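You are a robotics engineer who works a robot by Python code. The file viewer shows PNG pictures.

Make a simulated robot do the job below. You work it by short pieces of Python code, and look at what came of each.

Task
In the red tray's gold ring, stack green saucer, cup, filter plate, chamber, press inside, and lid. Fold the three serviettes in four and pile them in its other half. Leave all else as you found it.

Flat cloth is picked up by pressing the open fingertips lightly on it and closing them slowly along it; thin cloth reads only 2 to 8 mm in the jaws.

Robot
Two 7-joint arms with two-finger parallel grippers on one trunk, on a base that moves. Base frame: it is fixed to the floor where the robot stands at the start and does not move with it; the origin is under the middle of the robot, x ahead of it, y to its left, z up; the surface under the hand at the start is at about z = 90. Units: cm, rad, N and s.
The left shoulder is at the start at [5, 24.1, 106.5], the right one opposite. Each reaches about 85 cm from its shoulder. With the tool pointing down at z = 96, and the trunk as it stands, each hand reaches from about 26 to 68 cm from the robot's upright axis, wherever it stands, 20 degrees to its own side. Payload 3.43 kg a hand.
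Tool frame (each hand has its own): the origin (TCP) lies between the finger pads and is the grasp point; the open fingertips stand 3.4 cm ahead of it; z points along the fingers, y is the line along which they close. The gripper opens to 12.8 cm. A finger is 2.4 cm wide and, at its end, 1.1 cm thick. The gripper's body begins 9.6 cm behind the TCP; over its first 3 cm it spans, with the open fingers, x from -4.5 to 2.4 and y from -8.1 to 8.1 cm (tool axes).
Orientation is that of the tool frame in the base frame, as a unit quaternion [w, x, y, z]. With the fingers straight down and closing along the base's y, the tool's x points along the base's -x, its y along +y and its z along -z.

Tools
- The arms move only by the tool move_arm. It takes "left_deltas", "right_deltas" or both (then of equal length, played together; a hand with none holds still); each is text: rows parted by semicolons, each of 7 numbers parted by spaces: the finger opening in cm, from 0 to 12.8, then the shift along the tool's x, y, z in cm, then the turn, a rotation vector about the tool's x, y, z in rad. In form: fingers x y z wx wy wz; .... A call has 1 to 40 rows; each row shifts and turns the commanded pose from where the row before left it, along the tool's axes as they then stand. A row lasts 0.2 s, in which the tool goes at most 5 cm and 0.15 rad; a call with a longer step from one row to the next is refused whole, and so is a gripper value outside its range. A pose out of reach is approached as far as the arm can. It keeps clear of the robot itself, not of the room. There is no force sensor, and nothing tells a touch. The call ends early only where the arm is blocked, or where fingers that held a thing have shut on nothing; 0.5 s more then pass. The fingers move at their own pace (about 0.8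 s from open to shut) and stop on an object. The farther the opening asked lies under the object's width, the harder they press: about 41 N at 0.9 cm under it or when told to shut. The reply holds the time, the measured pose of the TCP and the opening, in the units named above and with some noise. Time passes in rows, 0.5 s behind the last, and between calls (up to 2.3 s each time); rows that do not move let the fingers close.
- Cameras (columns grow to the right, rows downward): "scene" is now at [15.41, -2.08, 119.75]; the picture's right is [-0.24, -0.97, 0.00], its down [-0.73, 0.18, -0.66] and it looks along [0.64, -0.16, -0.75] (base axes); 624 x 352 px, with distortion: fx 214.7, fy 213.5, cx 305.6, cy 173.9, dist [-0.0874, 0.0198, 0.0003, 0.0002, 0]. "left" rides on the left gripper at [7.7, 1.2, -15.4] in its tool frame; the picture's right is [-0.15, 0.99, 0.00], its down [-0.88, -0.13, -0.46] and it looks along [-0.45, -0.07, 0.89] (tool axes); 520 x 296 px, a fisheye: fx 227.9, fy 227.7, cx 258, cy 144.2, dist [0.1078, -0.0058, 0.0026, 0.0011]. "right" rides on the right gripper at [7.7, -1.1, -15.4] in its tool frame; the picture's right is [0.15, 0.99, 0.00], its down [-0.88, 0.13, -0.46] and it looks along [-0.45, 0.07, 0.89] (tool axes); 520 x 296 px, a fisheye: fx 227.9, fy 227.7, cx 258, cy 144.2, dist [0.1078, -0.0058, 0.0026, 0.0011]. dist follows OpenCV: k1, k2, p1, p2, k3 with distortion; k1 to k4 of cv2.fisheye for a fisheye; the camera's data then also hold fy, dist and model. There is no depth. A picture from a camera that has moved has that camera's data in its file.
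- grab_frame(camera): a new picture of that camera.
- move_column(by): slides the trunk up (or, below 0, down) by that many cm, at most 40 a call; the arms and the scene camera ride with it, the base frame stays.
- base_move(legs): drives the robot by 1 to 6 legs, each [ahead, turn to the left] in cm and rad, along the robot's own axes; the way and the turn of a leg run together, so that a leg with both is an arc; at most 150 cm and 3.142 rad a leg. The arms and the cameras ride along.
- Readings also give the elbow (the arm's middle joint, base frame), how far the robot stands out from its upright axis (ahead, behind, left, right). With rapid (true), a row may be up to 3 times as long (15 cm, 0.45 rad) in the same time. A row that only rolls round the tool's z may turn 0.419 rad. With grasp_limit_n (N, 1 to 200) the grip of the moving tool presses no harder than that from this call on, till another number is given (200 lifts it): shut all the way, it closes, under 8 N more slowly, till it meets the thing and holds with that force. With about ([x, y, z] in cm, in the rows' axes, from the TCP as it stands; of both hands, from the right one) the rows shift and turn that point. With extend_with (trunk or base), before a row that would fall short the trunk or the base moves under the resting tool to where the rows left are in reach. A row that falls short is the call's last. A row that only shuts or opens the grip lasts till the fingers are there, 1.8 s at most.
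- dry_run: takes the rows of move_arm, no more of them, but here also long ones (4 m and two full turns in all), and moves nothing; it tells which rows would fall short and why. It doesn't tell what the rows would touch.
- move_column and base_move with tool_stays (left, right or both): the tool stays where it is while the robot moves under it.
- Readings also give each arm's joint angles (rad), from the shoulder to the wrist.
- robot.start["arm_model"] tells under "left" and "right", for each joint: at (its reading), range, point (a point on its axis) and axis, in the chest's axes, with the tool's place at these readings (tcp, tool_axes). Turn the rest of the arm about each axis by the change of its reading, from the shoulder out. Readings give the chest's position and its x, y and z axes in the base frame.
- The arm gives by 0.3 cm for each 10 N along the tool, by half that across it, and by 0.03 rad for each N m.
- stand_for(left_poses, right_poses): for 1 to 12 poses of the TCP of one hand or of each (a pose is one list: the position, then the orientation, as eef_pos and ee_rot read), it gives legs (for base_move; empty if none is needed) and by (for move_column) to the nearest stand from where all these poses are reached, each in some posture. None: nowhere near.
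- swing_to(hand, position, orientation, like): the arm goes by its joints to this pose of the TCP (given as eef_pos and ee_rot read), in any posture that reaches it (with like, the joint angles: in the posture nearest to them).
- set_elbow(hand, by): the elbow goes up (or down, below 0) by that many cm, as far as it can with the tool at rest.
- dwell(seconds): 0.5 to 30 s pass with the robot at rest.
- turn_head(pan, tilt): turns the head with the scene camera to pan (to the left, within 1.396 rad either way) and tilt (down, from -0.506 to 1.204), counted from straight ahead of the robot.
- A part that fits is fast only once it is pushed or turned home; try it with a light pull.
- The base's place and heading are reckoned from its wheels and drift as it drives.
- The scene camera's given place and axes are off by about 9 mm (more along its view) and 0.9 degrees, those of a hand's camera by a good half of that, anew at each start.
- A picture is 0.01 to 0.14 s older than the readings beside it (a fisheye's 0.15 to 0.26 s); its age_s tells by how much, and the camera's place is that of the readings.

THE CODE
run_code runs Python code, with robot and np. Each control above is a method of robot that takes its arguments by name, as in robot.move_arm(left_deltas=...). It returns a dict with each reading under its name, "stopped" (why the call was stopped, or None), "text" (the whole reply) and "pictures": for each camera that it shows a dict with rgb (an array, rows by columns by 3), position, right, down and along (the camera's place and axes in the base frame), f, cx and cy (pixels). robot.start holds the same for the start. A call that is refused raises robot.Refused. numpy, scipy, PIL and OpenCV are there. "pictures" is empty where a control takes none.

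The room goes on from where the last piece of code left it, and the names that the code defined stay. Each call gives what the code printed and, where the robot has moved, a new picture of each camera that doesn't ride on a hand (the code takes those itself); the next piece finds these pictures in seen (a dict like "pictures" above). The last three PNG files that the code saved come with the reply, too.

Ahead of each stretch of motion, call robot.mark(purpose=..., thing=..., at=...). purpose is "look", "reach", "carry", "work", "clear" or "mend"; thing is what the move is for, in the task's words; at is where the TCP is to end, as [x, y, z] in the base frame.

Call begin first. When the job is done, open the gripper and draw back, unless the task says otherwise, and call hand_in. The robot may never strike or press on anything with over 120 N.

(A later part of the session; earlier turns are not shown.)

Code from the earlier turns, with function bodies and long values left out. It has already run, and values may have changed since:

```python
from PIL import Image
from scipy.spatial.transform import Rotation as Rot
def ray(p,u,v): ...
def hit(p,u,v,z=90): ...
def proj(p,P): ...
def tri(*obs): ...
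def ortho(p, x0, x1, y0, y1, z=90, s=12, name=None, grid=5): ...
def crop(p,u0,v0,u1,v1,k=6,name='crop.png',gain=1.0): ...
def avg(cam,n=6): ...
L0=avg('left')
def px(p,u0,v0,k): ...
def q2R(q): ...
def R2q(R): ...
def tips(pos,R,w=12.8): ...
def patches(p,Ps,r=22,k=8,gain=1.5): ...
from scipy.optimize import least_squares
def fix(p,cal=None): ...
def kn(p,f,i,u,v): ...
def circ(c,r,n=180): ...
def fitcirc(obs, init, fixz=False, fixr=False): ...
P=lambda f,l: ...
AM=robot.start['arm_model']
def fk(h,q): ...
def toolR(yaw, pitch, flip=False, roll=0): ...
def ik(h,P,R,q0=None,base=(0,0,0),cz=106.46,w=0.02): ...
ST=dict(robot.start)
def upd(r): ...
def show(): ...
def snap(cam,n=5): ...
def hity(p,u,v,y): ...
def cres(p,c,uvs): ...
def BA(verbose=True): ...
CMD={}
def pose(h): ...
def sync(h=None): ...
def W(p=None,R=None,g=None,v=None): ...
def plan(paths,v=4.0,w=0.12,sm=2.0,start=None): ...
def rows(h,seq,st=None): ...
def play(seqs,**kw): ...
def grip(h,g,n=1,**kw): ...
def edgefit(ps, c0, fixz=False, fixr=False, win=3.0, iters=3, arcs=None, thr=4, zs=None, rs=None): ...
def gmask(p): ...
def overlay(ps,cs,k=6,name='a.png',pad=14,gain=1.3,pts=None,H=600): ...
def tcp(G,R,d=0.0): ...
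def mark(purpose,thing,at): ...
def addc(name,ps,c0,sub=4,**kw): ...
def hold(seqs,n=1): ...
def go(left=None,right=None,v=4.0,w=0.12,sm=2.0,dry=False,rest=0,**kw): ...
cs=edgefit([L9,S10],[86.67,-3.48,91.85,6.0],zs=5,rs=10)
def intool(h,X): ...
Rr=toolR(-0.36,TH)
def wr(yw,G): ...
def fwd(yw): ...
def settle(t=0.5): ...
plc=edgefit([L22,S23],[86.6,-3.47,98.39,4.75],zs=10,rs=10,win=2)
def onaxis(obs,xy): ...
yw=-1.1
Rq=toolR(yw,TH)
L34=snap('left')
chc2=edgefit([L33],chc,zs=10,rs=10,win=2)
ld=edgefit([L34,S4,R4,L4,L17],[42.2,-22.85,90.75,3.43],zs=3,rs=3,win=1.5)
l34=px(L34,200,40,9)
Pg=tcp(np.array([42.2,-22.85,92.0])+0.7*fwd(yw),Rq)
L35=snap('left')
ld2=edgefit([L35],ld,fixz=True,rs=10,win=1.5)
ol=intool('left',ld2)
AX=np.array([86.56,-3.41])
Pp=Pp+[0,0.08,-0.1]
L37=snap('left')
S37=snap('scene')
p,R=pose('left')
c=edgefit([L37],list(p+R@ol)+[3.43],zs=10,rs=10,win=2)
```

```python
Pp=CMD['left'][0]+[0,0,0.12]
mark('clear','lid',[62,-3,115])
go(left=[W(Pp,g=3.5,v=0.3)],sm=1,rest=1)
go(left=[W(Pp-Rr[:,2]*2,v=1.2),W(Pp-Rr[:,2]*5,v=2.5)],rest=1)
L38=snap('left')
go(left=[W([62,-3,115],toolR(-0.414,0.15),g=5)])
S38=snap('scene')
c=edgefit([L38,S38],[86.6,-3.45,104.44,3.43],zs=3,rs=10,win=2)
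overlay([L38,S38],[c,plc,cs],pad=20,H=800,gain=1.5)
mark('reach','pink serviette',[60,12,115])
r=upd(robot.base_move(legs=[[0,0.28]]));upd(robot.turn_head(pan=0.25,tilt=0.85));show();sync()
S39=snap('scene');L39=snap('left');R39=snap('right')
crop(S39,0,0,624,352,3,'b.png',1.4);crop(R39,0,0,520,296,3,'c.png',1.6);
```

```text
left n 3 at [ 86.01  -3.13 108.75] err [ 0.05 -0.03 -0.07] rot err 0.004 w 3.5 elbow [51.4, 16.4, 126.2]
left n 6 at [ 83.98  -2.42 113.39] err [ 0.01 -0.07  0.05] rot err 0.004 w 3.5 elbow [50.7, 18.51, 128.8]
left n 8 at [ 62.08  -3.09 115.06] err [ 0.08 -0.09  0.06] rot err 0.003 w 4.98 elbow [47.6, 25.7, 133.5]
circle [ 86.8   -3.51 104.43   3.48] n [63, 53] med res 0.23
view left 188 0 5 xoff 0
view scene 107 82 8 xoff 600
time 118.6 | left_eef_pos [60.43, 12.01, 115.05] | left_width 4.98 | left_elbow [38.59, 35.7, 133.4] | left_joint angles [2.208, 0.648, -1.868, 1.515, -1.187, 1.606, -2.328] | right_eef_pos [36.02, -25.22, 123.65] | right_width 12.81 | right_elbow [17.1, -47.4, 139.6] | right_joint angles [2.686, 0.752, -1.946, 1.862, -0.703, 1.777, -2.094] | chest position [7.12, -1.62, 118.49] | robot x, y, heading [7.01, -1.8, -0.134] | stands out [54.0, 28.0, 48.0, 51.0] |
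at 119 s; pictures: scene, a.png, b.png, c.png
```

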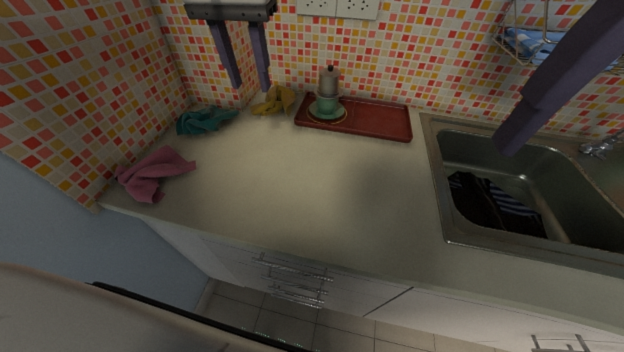

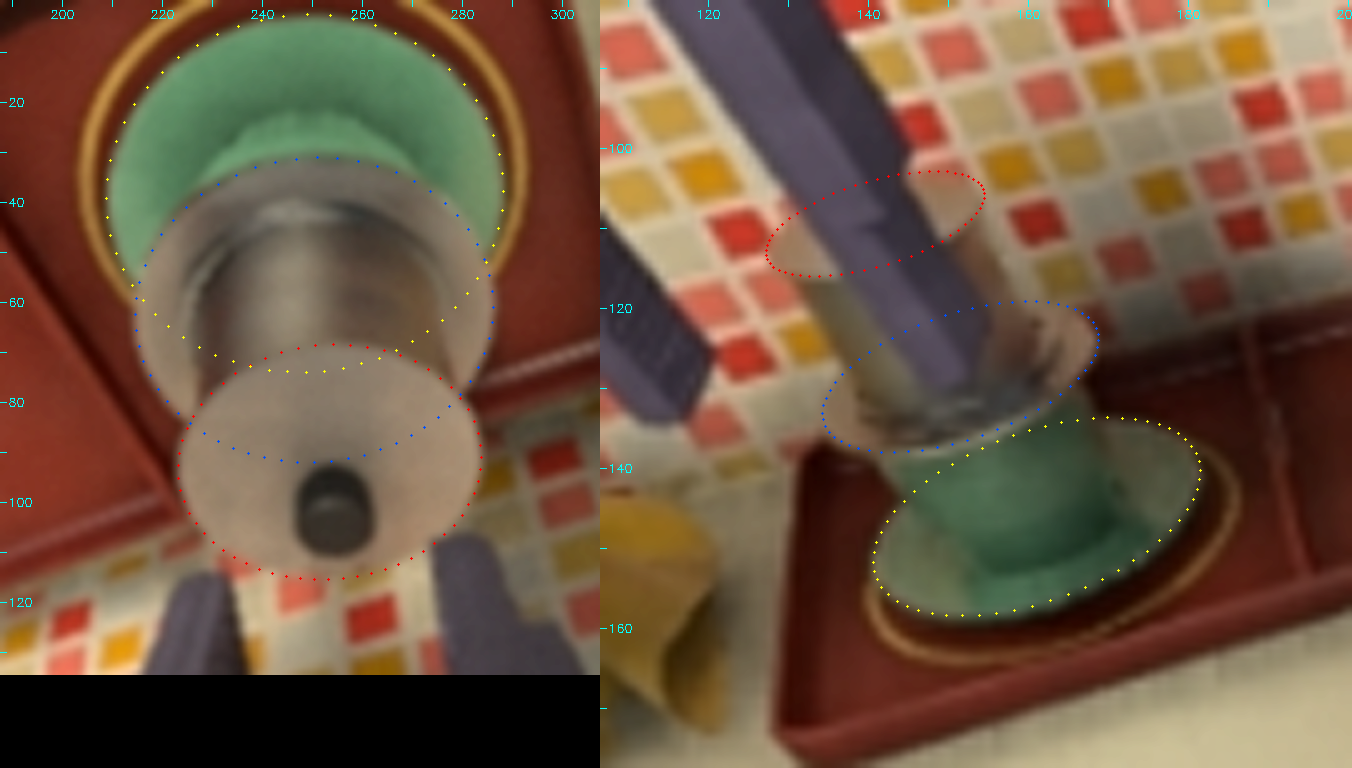

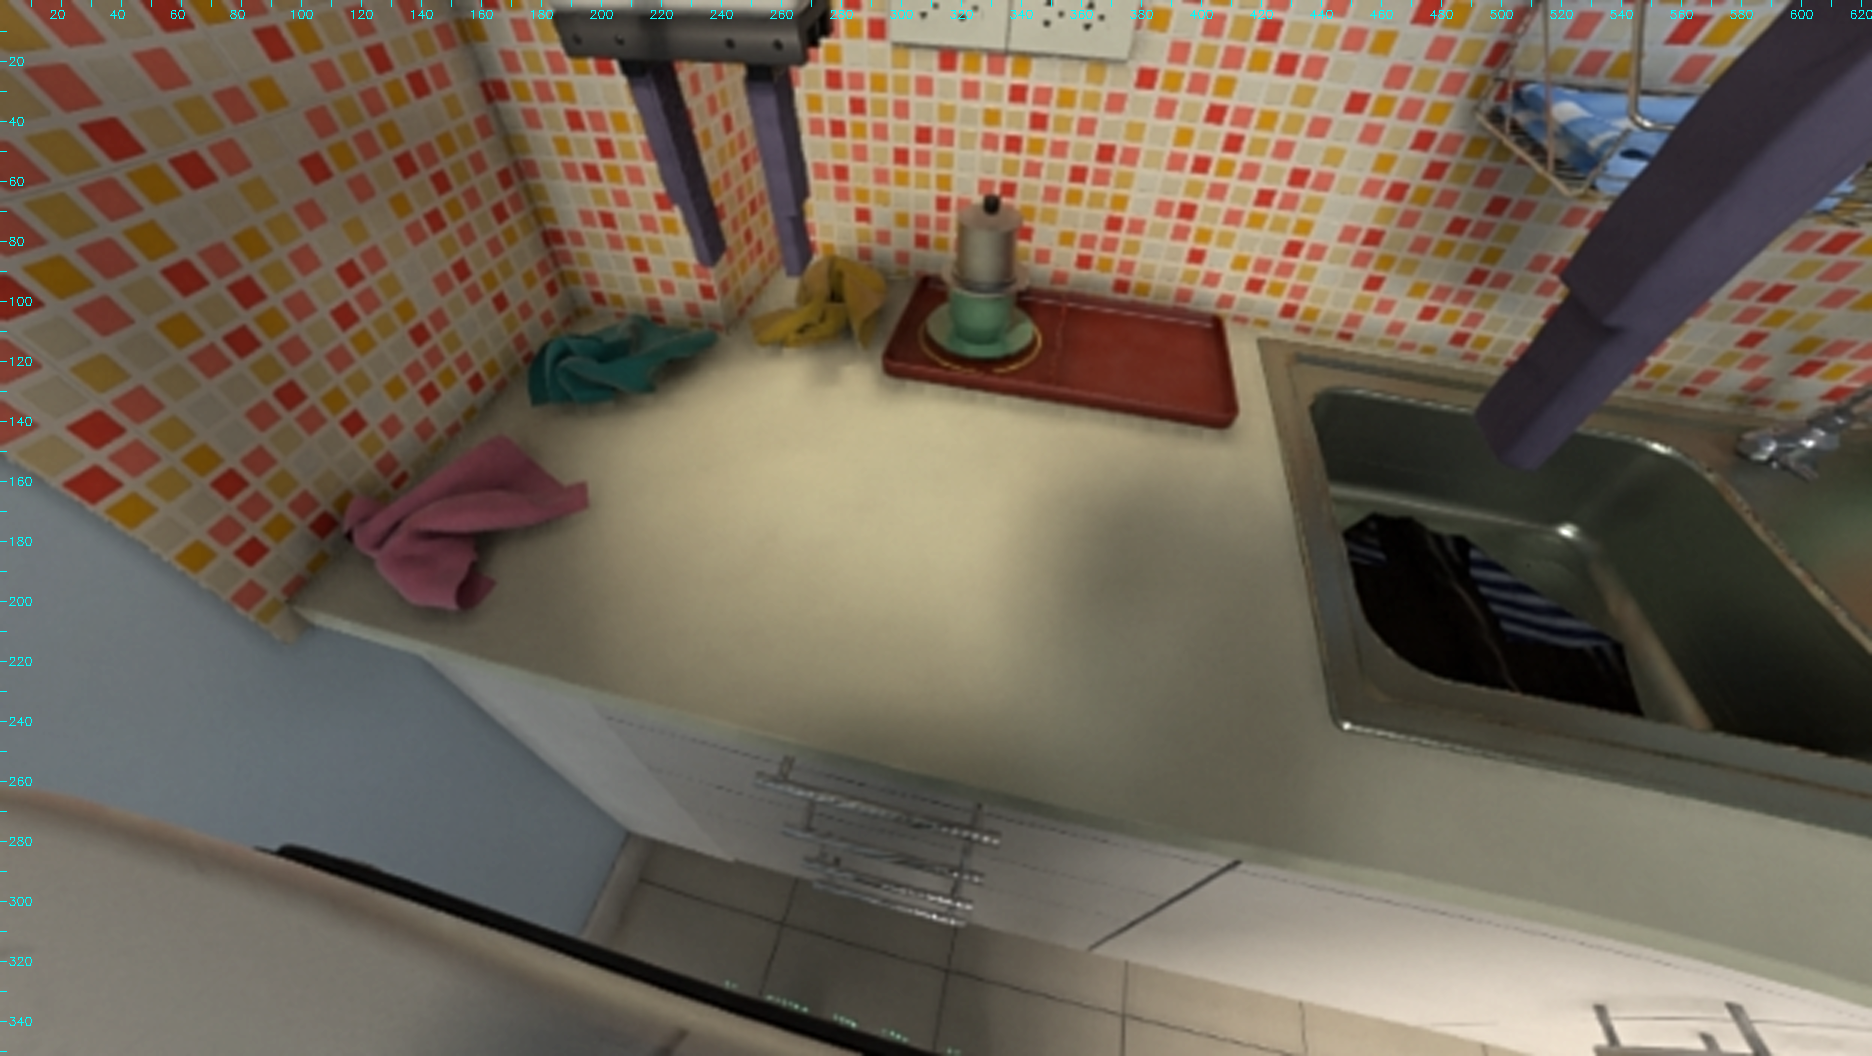

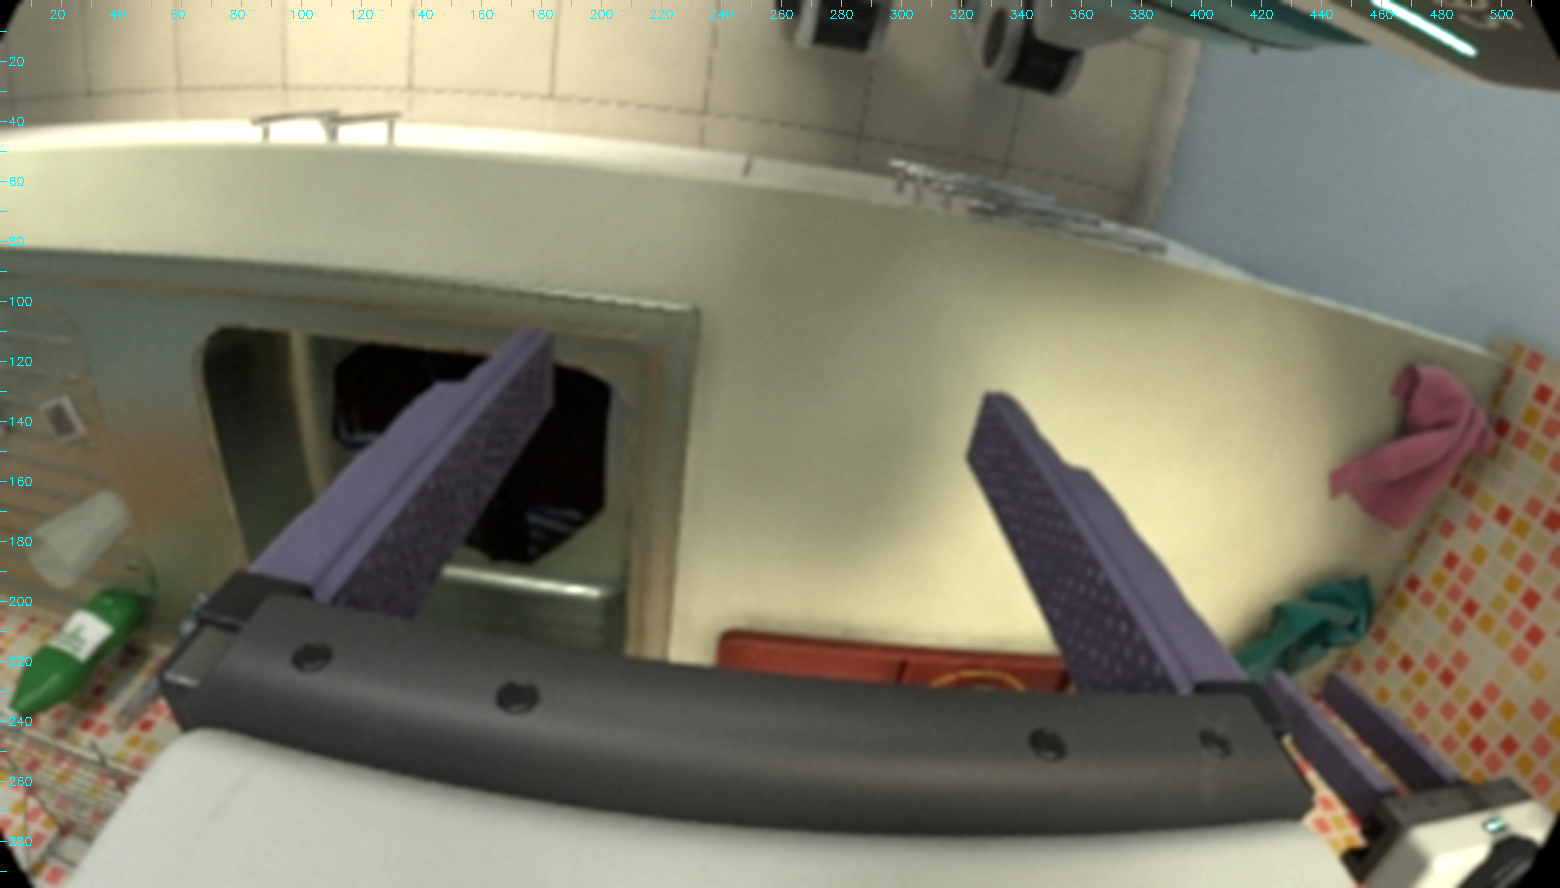

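```python
S39=snap('scene',12);L39=snap('left',12)
crop(L39,0,0,520,296,3,'a.png',1.3)
crop(S39,105,75,305,215,9,'b.png',1.6)
Image.fromarray(np.hstack([ortho(p,40,75,25,55,90.5,20) for p in (fix(L0),L39,S39)])).save('c.png')
r=robot.dry_run(left_deltas='5 0 15 10 0 0 0');print(r)
```

```text
{'stopped': None, 'text': 'every row is in reach', 'every row is in reach': '', 'pictures': {}}
at 119 s; pictures: scene, a.png, b.png, c.png
```

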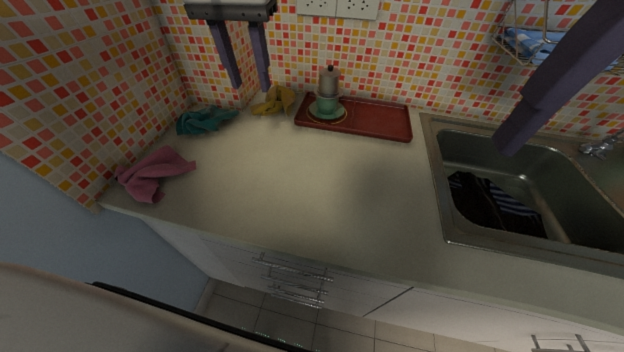

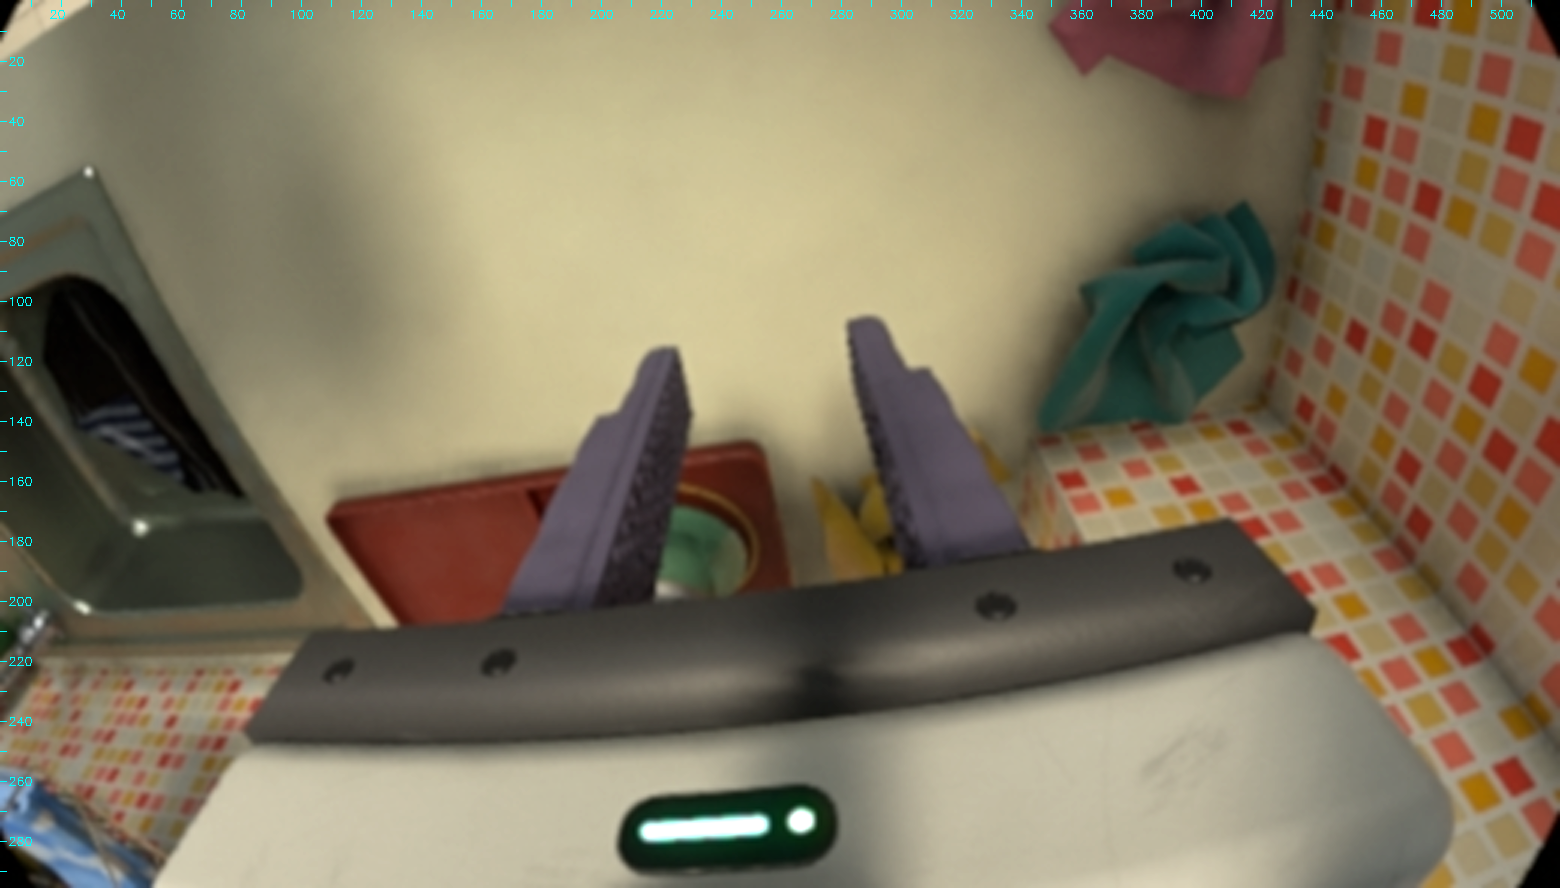

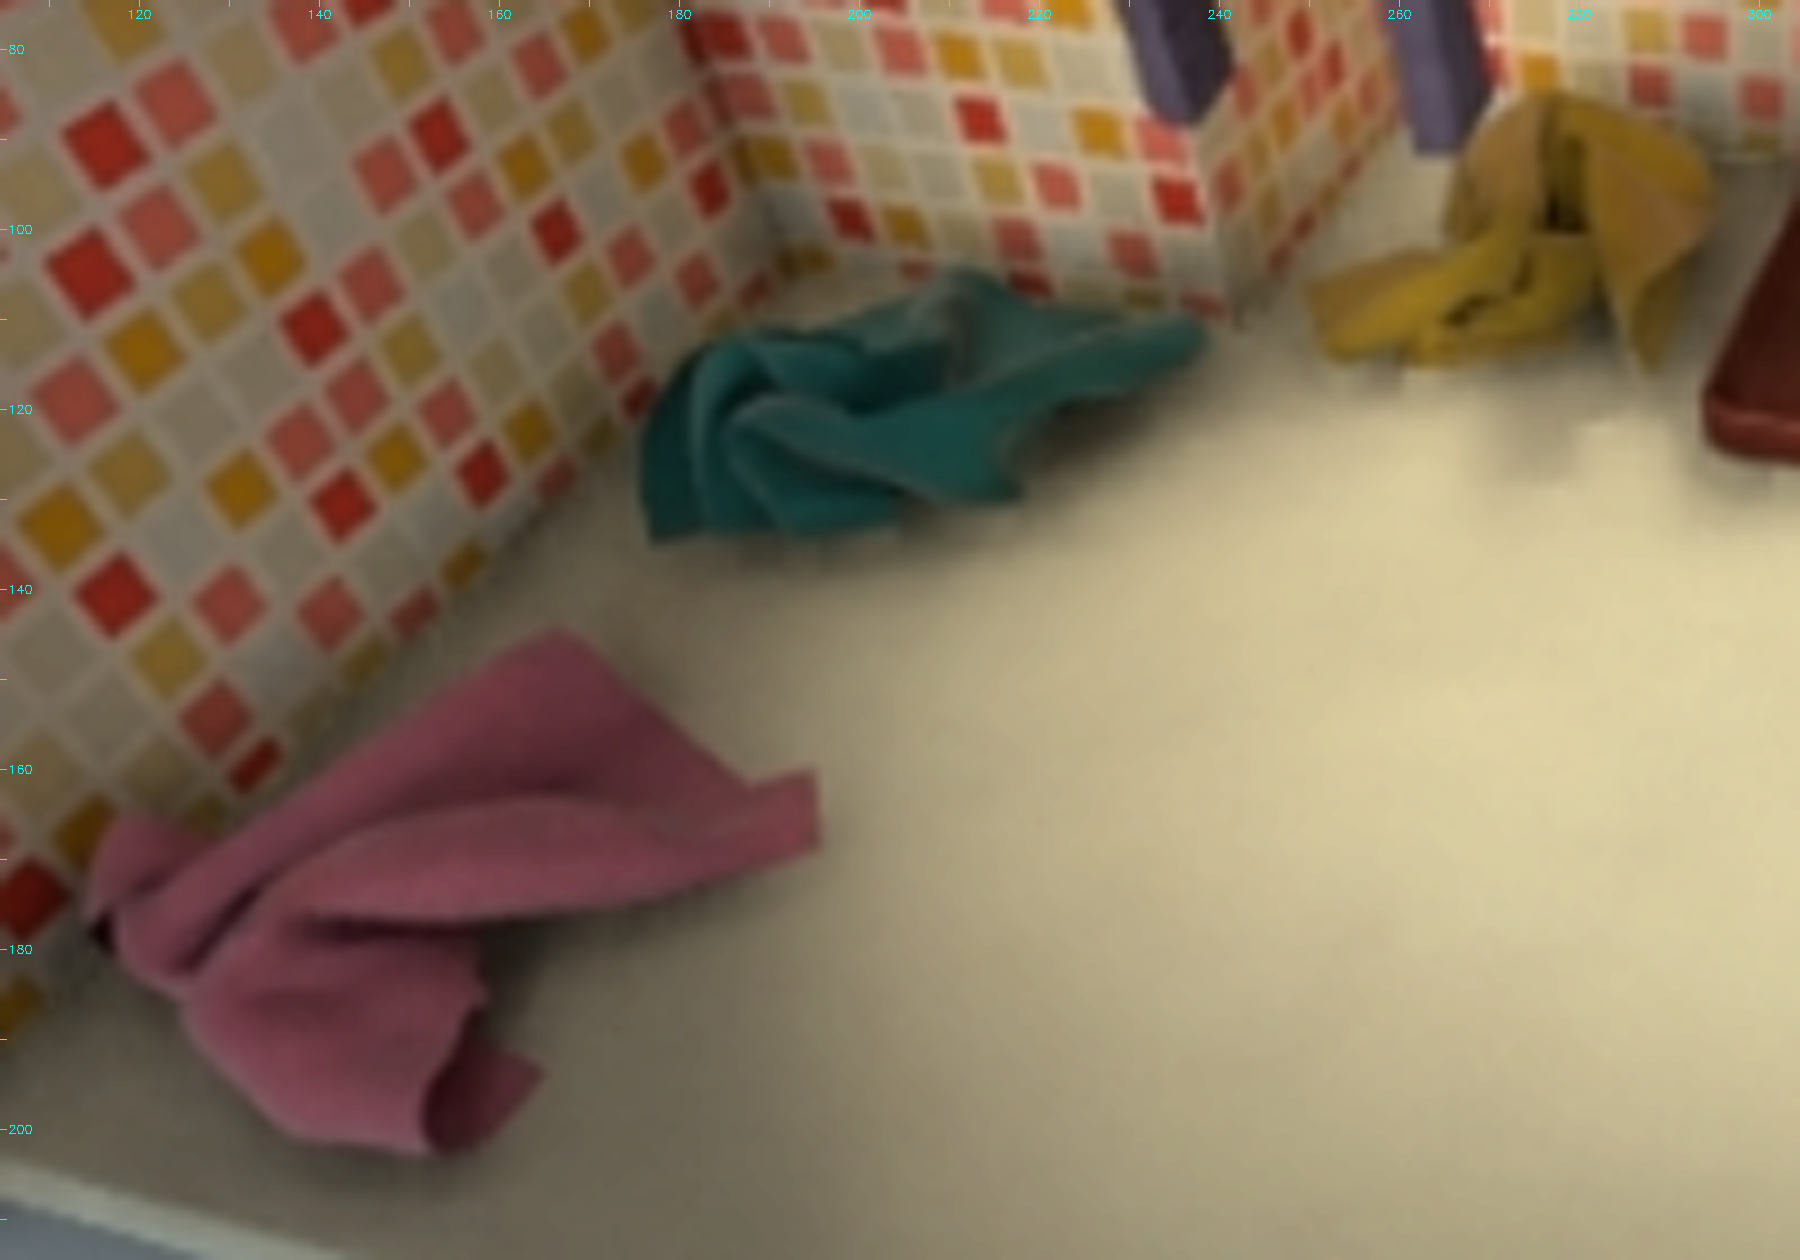

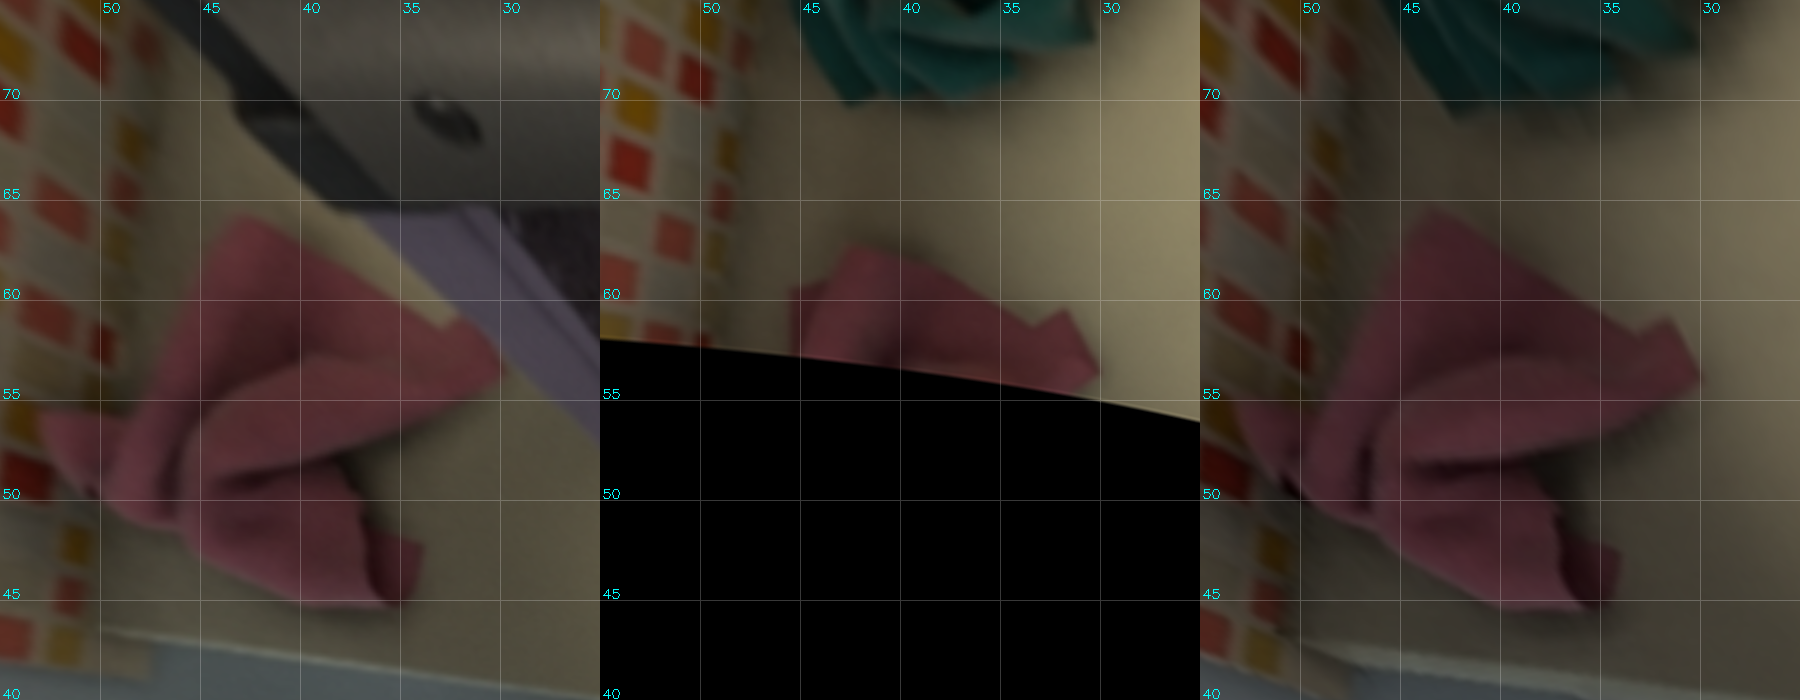

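```python
def BASE(): 
    c=ST['chest position'];ax=np.array(ST['chest axes'])
    return (c[0],c[1],ST['robot x, y, heading'][2])
def wallgap(P): return (55.3-0.135*P[0]-P[1])/1.009
def ike(h,P,R,elz,q0=None,w=0.02):
    # IK with the elbow at a wanted height
    base=BASE();cz=ST['chest position'][2]
    Rb=Rot.from_euler('z',base[2]).as_matrix();o_=np.array([base[0],base[1],cz])
    Pc=Rb.T@(np.array(P,float)-o_);Rc=Rb.T@R
    rg=np.array(AM[h]['range']);q0=np.array(ST[h+'_joint angles'] if q0 is None else q0);q0=np.clip(q0,rg[:,0]+.061,rg[:,1]-.061)
    def res(q):
        p,r,pt,_=fk(h,q);return np.concatenate([p-Pc,20*Rot.from_matrix(r@Rc.T).as_rotvec(),w*(q-q0),[0.05*(pt[3][2]+cz-elz)]])
    o=least_squares(res,q0,bounds=(rg[:,0]+.06,rg[:,1]-.06))
    return o.x,float(np.linalg.norm(o.fun[:6])),Rb@fk(h,o.x)[2][3]+o_
print(BASE())
for yw,th in [(-1.09,0),(-0.5,0),(2.05,0.2),(1.2,0.3),(-0.135,0.2)]:
  for elz in (134,138,141):
    for z in (93.4,100):
        q,e,el=ike('left',[57,32,z],toolR(yw,th),elz);print(yw,th,elz,z,np.round(q,2),round(e,2),np.round(el),'gap %.1f'%wallgap(el))
```

```text
(7.12, -1.62, -0.134)
-1.09 0 134 93.4 [ 2.23  1.04 -2.51  2.03 -1.73  1.18 -2.94] 7.99 [ 33.  46. 127.] gap 5.3
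-1.09 0 134 100 [ 2.41  1.03 -2.51  2.06 -1.6   1.29 -2.94] 9.06 [ 31.  46. 130.] gap 5.3
-1.09 0 138 93.4 [ 2.23  1.04 -2.51  2.03 -1.73  1.18 -2.94] 7.99 [ 33.  46. 127.] gap 5.3
-1.09 0 138 100 [ 2.41  1.03 -2.51  2.06 -1.6   1.29 -2.94] 9.06 [ 31.  46. 130.] gap 5.3
-1.09 0 141 93.4 [ 2.23  1.04 -2.51  2.03 -1.73  1.18 -2.94] 7.99 [ 33.  46. 127.] gap 5.3
-1.09 0 141 100 [ 2.41  1.03 -2.51  2.06 -1.6   1.29 -2.94] 9.06 [ 31.  46. 130.] gap 5.4
-0.5 0 134 93.4 [ 1.91  1.18 -2.04  1.75 -1.51  1.4  -2.94] 0.97 [ 32.  48. 122.] gap 3.3
-0.5 0 134 100 [ 1.78  1.21 -1.67  1.74 -1.51  1.66 -2.94] 1.04 [ 32.  48. 121.] gap 3.1
-0.5 0 138 93.4 [ 1.96  1.17 -2.11  1.75 -1.49  1.37 -2.94] 0.99 [ 32.  48. 123.] gap 3.4
-0.5 0 138 100 [ 1.83  1.2  -1.73  1.74 -1.49  1.64 -2.94] 1.06 [ 32.  48. 121.] gap 3.1
-0.5 0 141 93.4 [ 1.99  1.17 -2.15  1.75 -1.48  1.36 -2.94] 1.01 [ 32.  47. 123.] gap 3.5
-0.5 0 141 100 [ 1.87  1.2  -1.78  1.74 -1.48  1.62 -2.94] 1.08 [ 32.  48. 122.] gap 3.1
2.05 0.2 134 93.4 [ 2.17  0.9  -2.51  1.65 -1.3   1.31 -0.43] 0.01 [ 36.  43. 129.] gap 7.9
2.05 0.2 134 100 [ 2.32  0.89 -2.51  1.64 -1.22  1.44 -0.47] 0.0 [ 34.  43. 131.] gap 8.0
2.05 0.2 138 93.4 [ 2.17  0.9  -2.51  1.65 -1.3   1.31 -0.43] 0.01 [ 36.  43. 129.] gap 7.9
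2.05 0.2 138 100 [ 2.32  0.89 -2.51  1.64 -1.22  1.44 -0.47] 0.01 [ 34.  43. 131.] gap 8.0
2.05 0.2 141 93.4 [ 2.17  0.9  -2.51  1.65 -1.3   1.31 -0.43] 0.02 [ 36.  43. 129.] gap 7.9
2.05 0.2 141 100 [ 2.32  0.89 -2.51  1.64 -1.22  1.44 -0.47] 0.02 [ 34.  43. 131.] gap 8.0
1.2 0.3 134 93.4 [ 2.22  0.96 -2.51  1.87 -1.6   1.27 -1.02] 0.01 [ 34.  44. 129.] gap 6.6
1.2 0.3 134 100 [ 2.39  0.96 -2.51  1.86 -1.48  1.38 -1.1 ] 0.01 [ 33.  44. 131.] gap 6.7
1.2 0.3 138 93.4 [ 2.22  0.96 -2.51  1.87 -1.6   1.27 -1.02] 0.02 [ 34.  44. 129.] gap 6.6
1.2 0.3 138 100 [ 2.39  0.96 -2.51  1.86 -1.48  1.38 -1.1 ] 0.02 [ 33.  44. 131.] gap 6.7
1.2 0.3 141 93.4 [ 2.22  0.96 -2.51  1.87 -1.6   1.27 -1.02] 0.02 [ 34.  44. 129.] gap 6.6
1.2 0.3 141 100 [ 2.39  0.96 -2.51  1.86 -1.48  1.38 -1.1 ] 0.02 [ 33.  44. 131.] gap 6.7
-0.135 0.2 134 93.4 [ 2.3   1.24 -2.51  1.9  -1.54  1.11 -2.56] 0.03 [ 29.  49. 125.] gap 2.4
-0.135 0.2 134 100 [ 2.48  1.23 -2.51  1.89 -1.43  1.26 -2.61] 0.03 [ 27.  49. 127.] gap 2.6
-0.135 0.2 138 93.4 [ 2.3   1.24 -2.51  1.9  -1.54  1.11 -2.56] 0.04 [ 29.  49. 125.] gap 2.4
-0.135 0.2 138 100 [ 2.48  1.23 -2.51  1.89 -1.43  1.27 -2.61] 0.04 [ 27.  49. 127.] gap 2.6
-0.135 0.2 141 93.4 [ 2.3   1.24 -2.51  1.9  -1.54  1.11 -2.56] 0.05 [ 29.  49. 125.] gap 2.5
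-0.135 0.2 141 100 [ 2.48  1.22 -2.51  1.89 -1.43  1.27 -2.61] 0.05 [ 27.  49. 127.] gap 2.6
at 119 s; pictures: none, as the robot has not moved
```

```python
def simarm(h,seq,q=None,verbose=True):
    base=BASE();cz=ST['chest position'][2];Rb=Rot.from_euler('z',base[2]).as_matrix();o_=np.array([base[0],base[1],cz])
    q=np.array(ST[h+'_joint angles'] if q is None else q,float);rg=np.array(AM[h]['range']);els=[];errs=[];qs=[]
    for P_,R_,g in seq:
        Pc=Rb.T@(P_-o_);Rc=Rb.T@R_
        for it in range(12):
            p,r,pt,ax=fk(h,q);e=np.concatenate([Pc-p,20*Rot.from_matrix(Rc@r.T).as_rotvec()])
            if np.linalg.norm(e)<0.02: break
            J=np.vstack([np.cross(ax,p-pt).T,20*ax.T]);e=e*min(1,2.5/np.linalg.norm(e));free=np.ones(7,bool)
            for _ in range(3):
                Jf=J*free;dq=Jf.T@np.linalg.solve(Jf@Jf.T+0.3*np.eye(6),e)
                bad=((q+dq<rg[:,0]+.04)|(q+dq>rg[:,1]-.04))&free
                if not bad.any(): break
                free&=~bad
            q=np.clip(q+dq,rg[:,0]+.04,rg[:,1]-.04)
        p,r,pt,ax=fk(h,q);errs.append(np.linalg.norm(Pc-p)+20*Rot.from_matrix(Rc@r.T).magnitude());els.append(Rb@pt[3]+o_);qs.append(q.copy())
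    els=np.array(els);qs=np.array(qs);mg=np.minimum(qs-rg[:,0],rg[:,1]-qs).min(0)
    if verbose: print(h,'maxerr %.2f'%max(errs),'min wall gap %.1f'%min(wallgap(e) for e in els),'end elbow',np.round(els[-1]),'q',np.round(q,2),'margins',np.round(mg,2))
    return q
def sim(left=None,right=None,**kw):
    paths={h:x for h,x in (('left',left),('right',right)) if x is not None}
    for h,s in plan(paths,**kw).items(): simarm(h,s)
for yw,th in [(2.0,0.3),(2.0,0.5),(1.7,0.5),(1.7,0.65),(1.4,0.65)]:
    Rq=toolR(yw,th);Pg=tcp([57.5,31.5,90.1+1.2*np.sin(th)],Rq);print(yw,th,end=' ')
    sim(left=[W(Pg-Rq[:,2]*7,Rq),W(Pg)])
```

```text
2.0 0.3 left maxerr 0.02 min wall gap 9.4 end elbow [ 38.  41. 127.] q [ 2.05  0.83 -2.36  1.59 -1.36  1.44 -0.41] margins [0.73 1.05 0.21 0.86 1.5  0.4  0.71]
2.0 0.5 left maxerr 0.02 min wall gap 13.6 end elbow [ 41.  36. 128.] q [ 1.99  0.65 -2.39  1.48 -1.34  1.55 -0.38] margins [0.73 0.98 0.18 0.87 1.52 0.34 0.71]
1.7 0.5 left maxerr 0.02 min wall gap 12.2 end elbow [ 40.  38. 128.] q [ 2.03  0.71 -2.38  1.66 -1.5   1.51 -0.51] margins [0.72 1.05 0.19 0.78 1.36 0.39 0.71]
1.7 0.65 left maxerr 0.02 min wall gap 13.7 end elbow [ 42.  34. 128.] q [ 1.99  0.59 -2.41  1.61 -1.5   1.57 -0.45] margins [0.72 0.91 0.16 0.77 1.36 0.33 0.71]
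1.4 0.65 left maxerr 0.02 min wall gap 12.7 end elbow [ 41.  37. 128.] q [ 2.03  0.67 -2.4   1.83 -1.7   1.53 -0.55] margins [0.71 1.02 0.17 0.62 1.16 0.38 0.71]
at 119 s; pictures: none, as the robot has not moved
```

```python
Rq=toolR(1.9,0.5);Pg=tcp([57.5,31.5,90.7],Rq)
mark('reach','pink serviette',Pg)
go(left=[W(Pg-Rq[:,2]*7,Rq,6)],w=0.14);settle()
show()
L40=snap('left');S40=snap('scene')
crop(L40,120,0,420,200,6,'a.png',1.4)
Image.fromarray(np.hstack([ortho(p,40,70,22,52,90.5,20) for p in (L40,L39,S39)])).save('c.png')
```

```text
left n 17 at [59.12 26.64 99.83] err [ 0.01 -0.14  0.  ] rot err 0.007 w 5.97 elbow [41.2, 35.0, 129.3]
time 123.5 | left_eef_pos [59.12, 26.64, 99.83] | left_width 5.97 | left_elbow [41.2, 35.0, 129.3] | left_joint angles [2.051, 0.623, -2.257, 1.478, -1.342, 1.696, -0.438] | right_eef_pos [36.02, -25.22, 123.65] | right_width 12.81 | right_elbow [17.1, -47.3, 139.6] | right_joint angles [2.688, 0.752, -1.946, 1.861, -0.703, 1.777, -2.096] | chest position [7.12, -1.63, 118.42] | robot x, y, heading [7.01, -1.8, -0.134] | stands out [58.0, 28.0, 48.0, 51.0] |
at 124 s; pictures: scene, a.png, c.png
```

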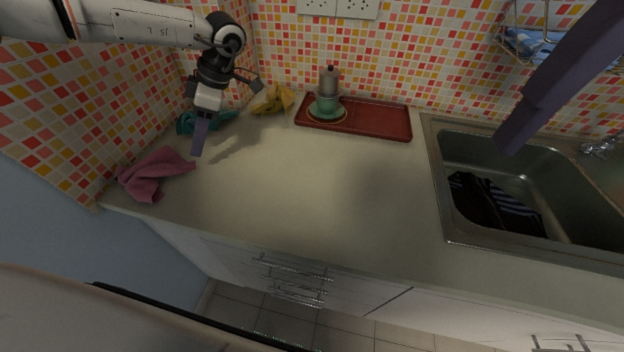

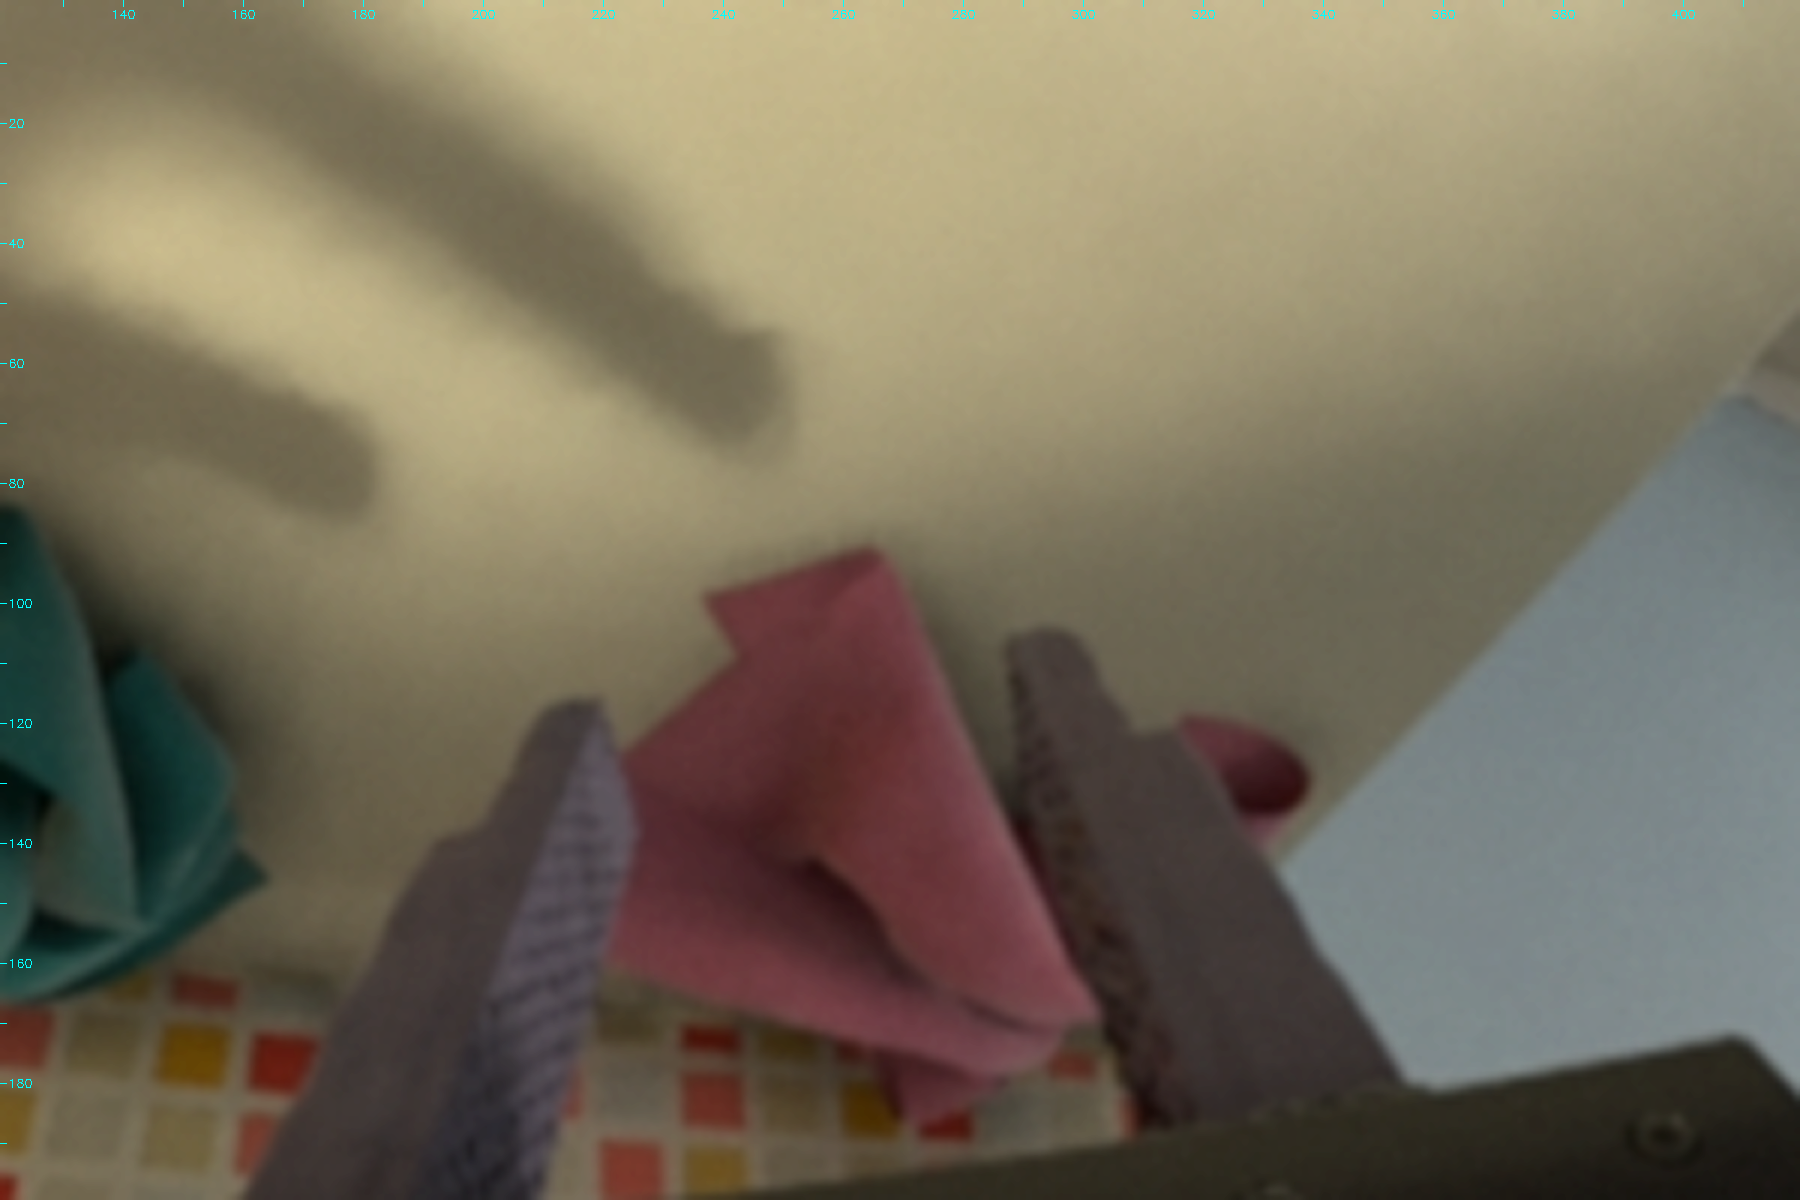

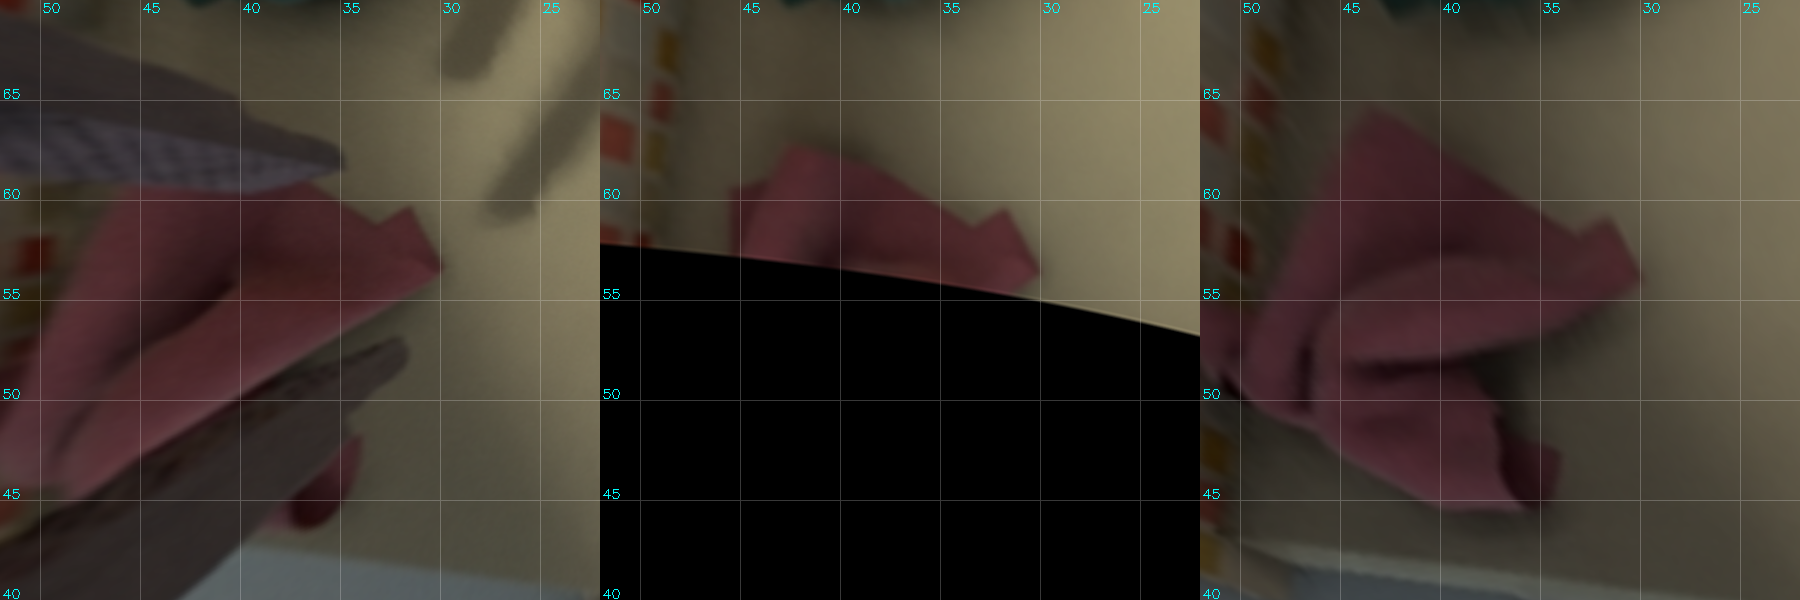

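```python
def low(C,R):
    # TCP for the middle of the fingertips' lowest edge at C
    s=-np.sign(R[2,0]) if abs(R[2,0])>0.02 else 0
    return np.array(C,float)-R[:,2]*3.4-R[:,0]*1.2*s
Rq=toolR(2.0,0.45);Pg=low([57.6,31.6,89.9],Rq)
mark('reach','pink serviette',Pg)
go(left=[W(Pg+[0.3,-0.6,2.0],Rq,5.5,v=2),W(Pg,v=0.7)],rest=1)
L41=snap('left')
crop(L41,170,50,350,190,7,'a.png',1.4);
```

```text
left n 9 at [57.76 31.06 93.61] err [-0.01 -0.18  0.13] rot err 0.001 w 5.36 elbow [39.9, 39.6, 124.5]
at 125 s; pictures: scene, a.png
```

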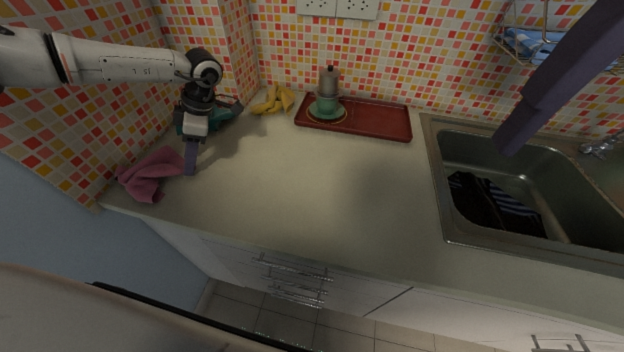

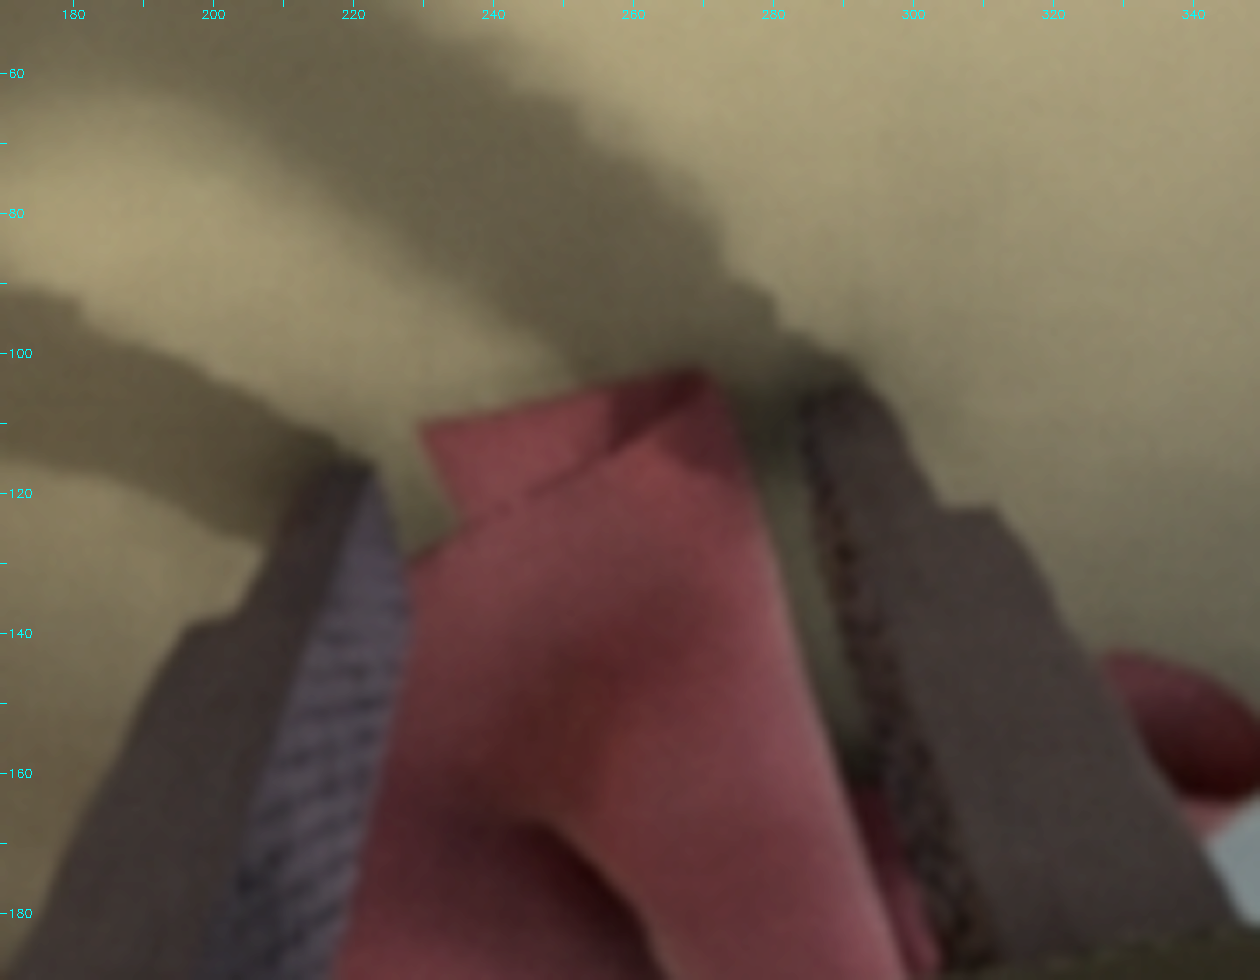

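```python
mark('reach','pink serviette',Pg)
grip('left',0,grasp_limit_n=7);settle();print(ST['left_width'])
L42=snap('left')
crop(L42,170,50,350,190,7,'a.png',1.4);
```

```text
left n 1 at [57.77 31.02 93.61] err [ 0.   -0.22  0.13] rot err 0.008 w 0.3 elbow [39.8, 39.7, 124.5]
0.3
at 131 s; pictures: scene, a.png
```

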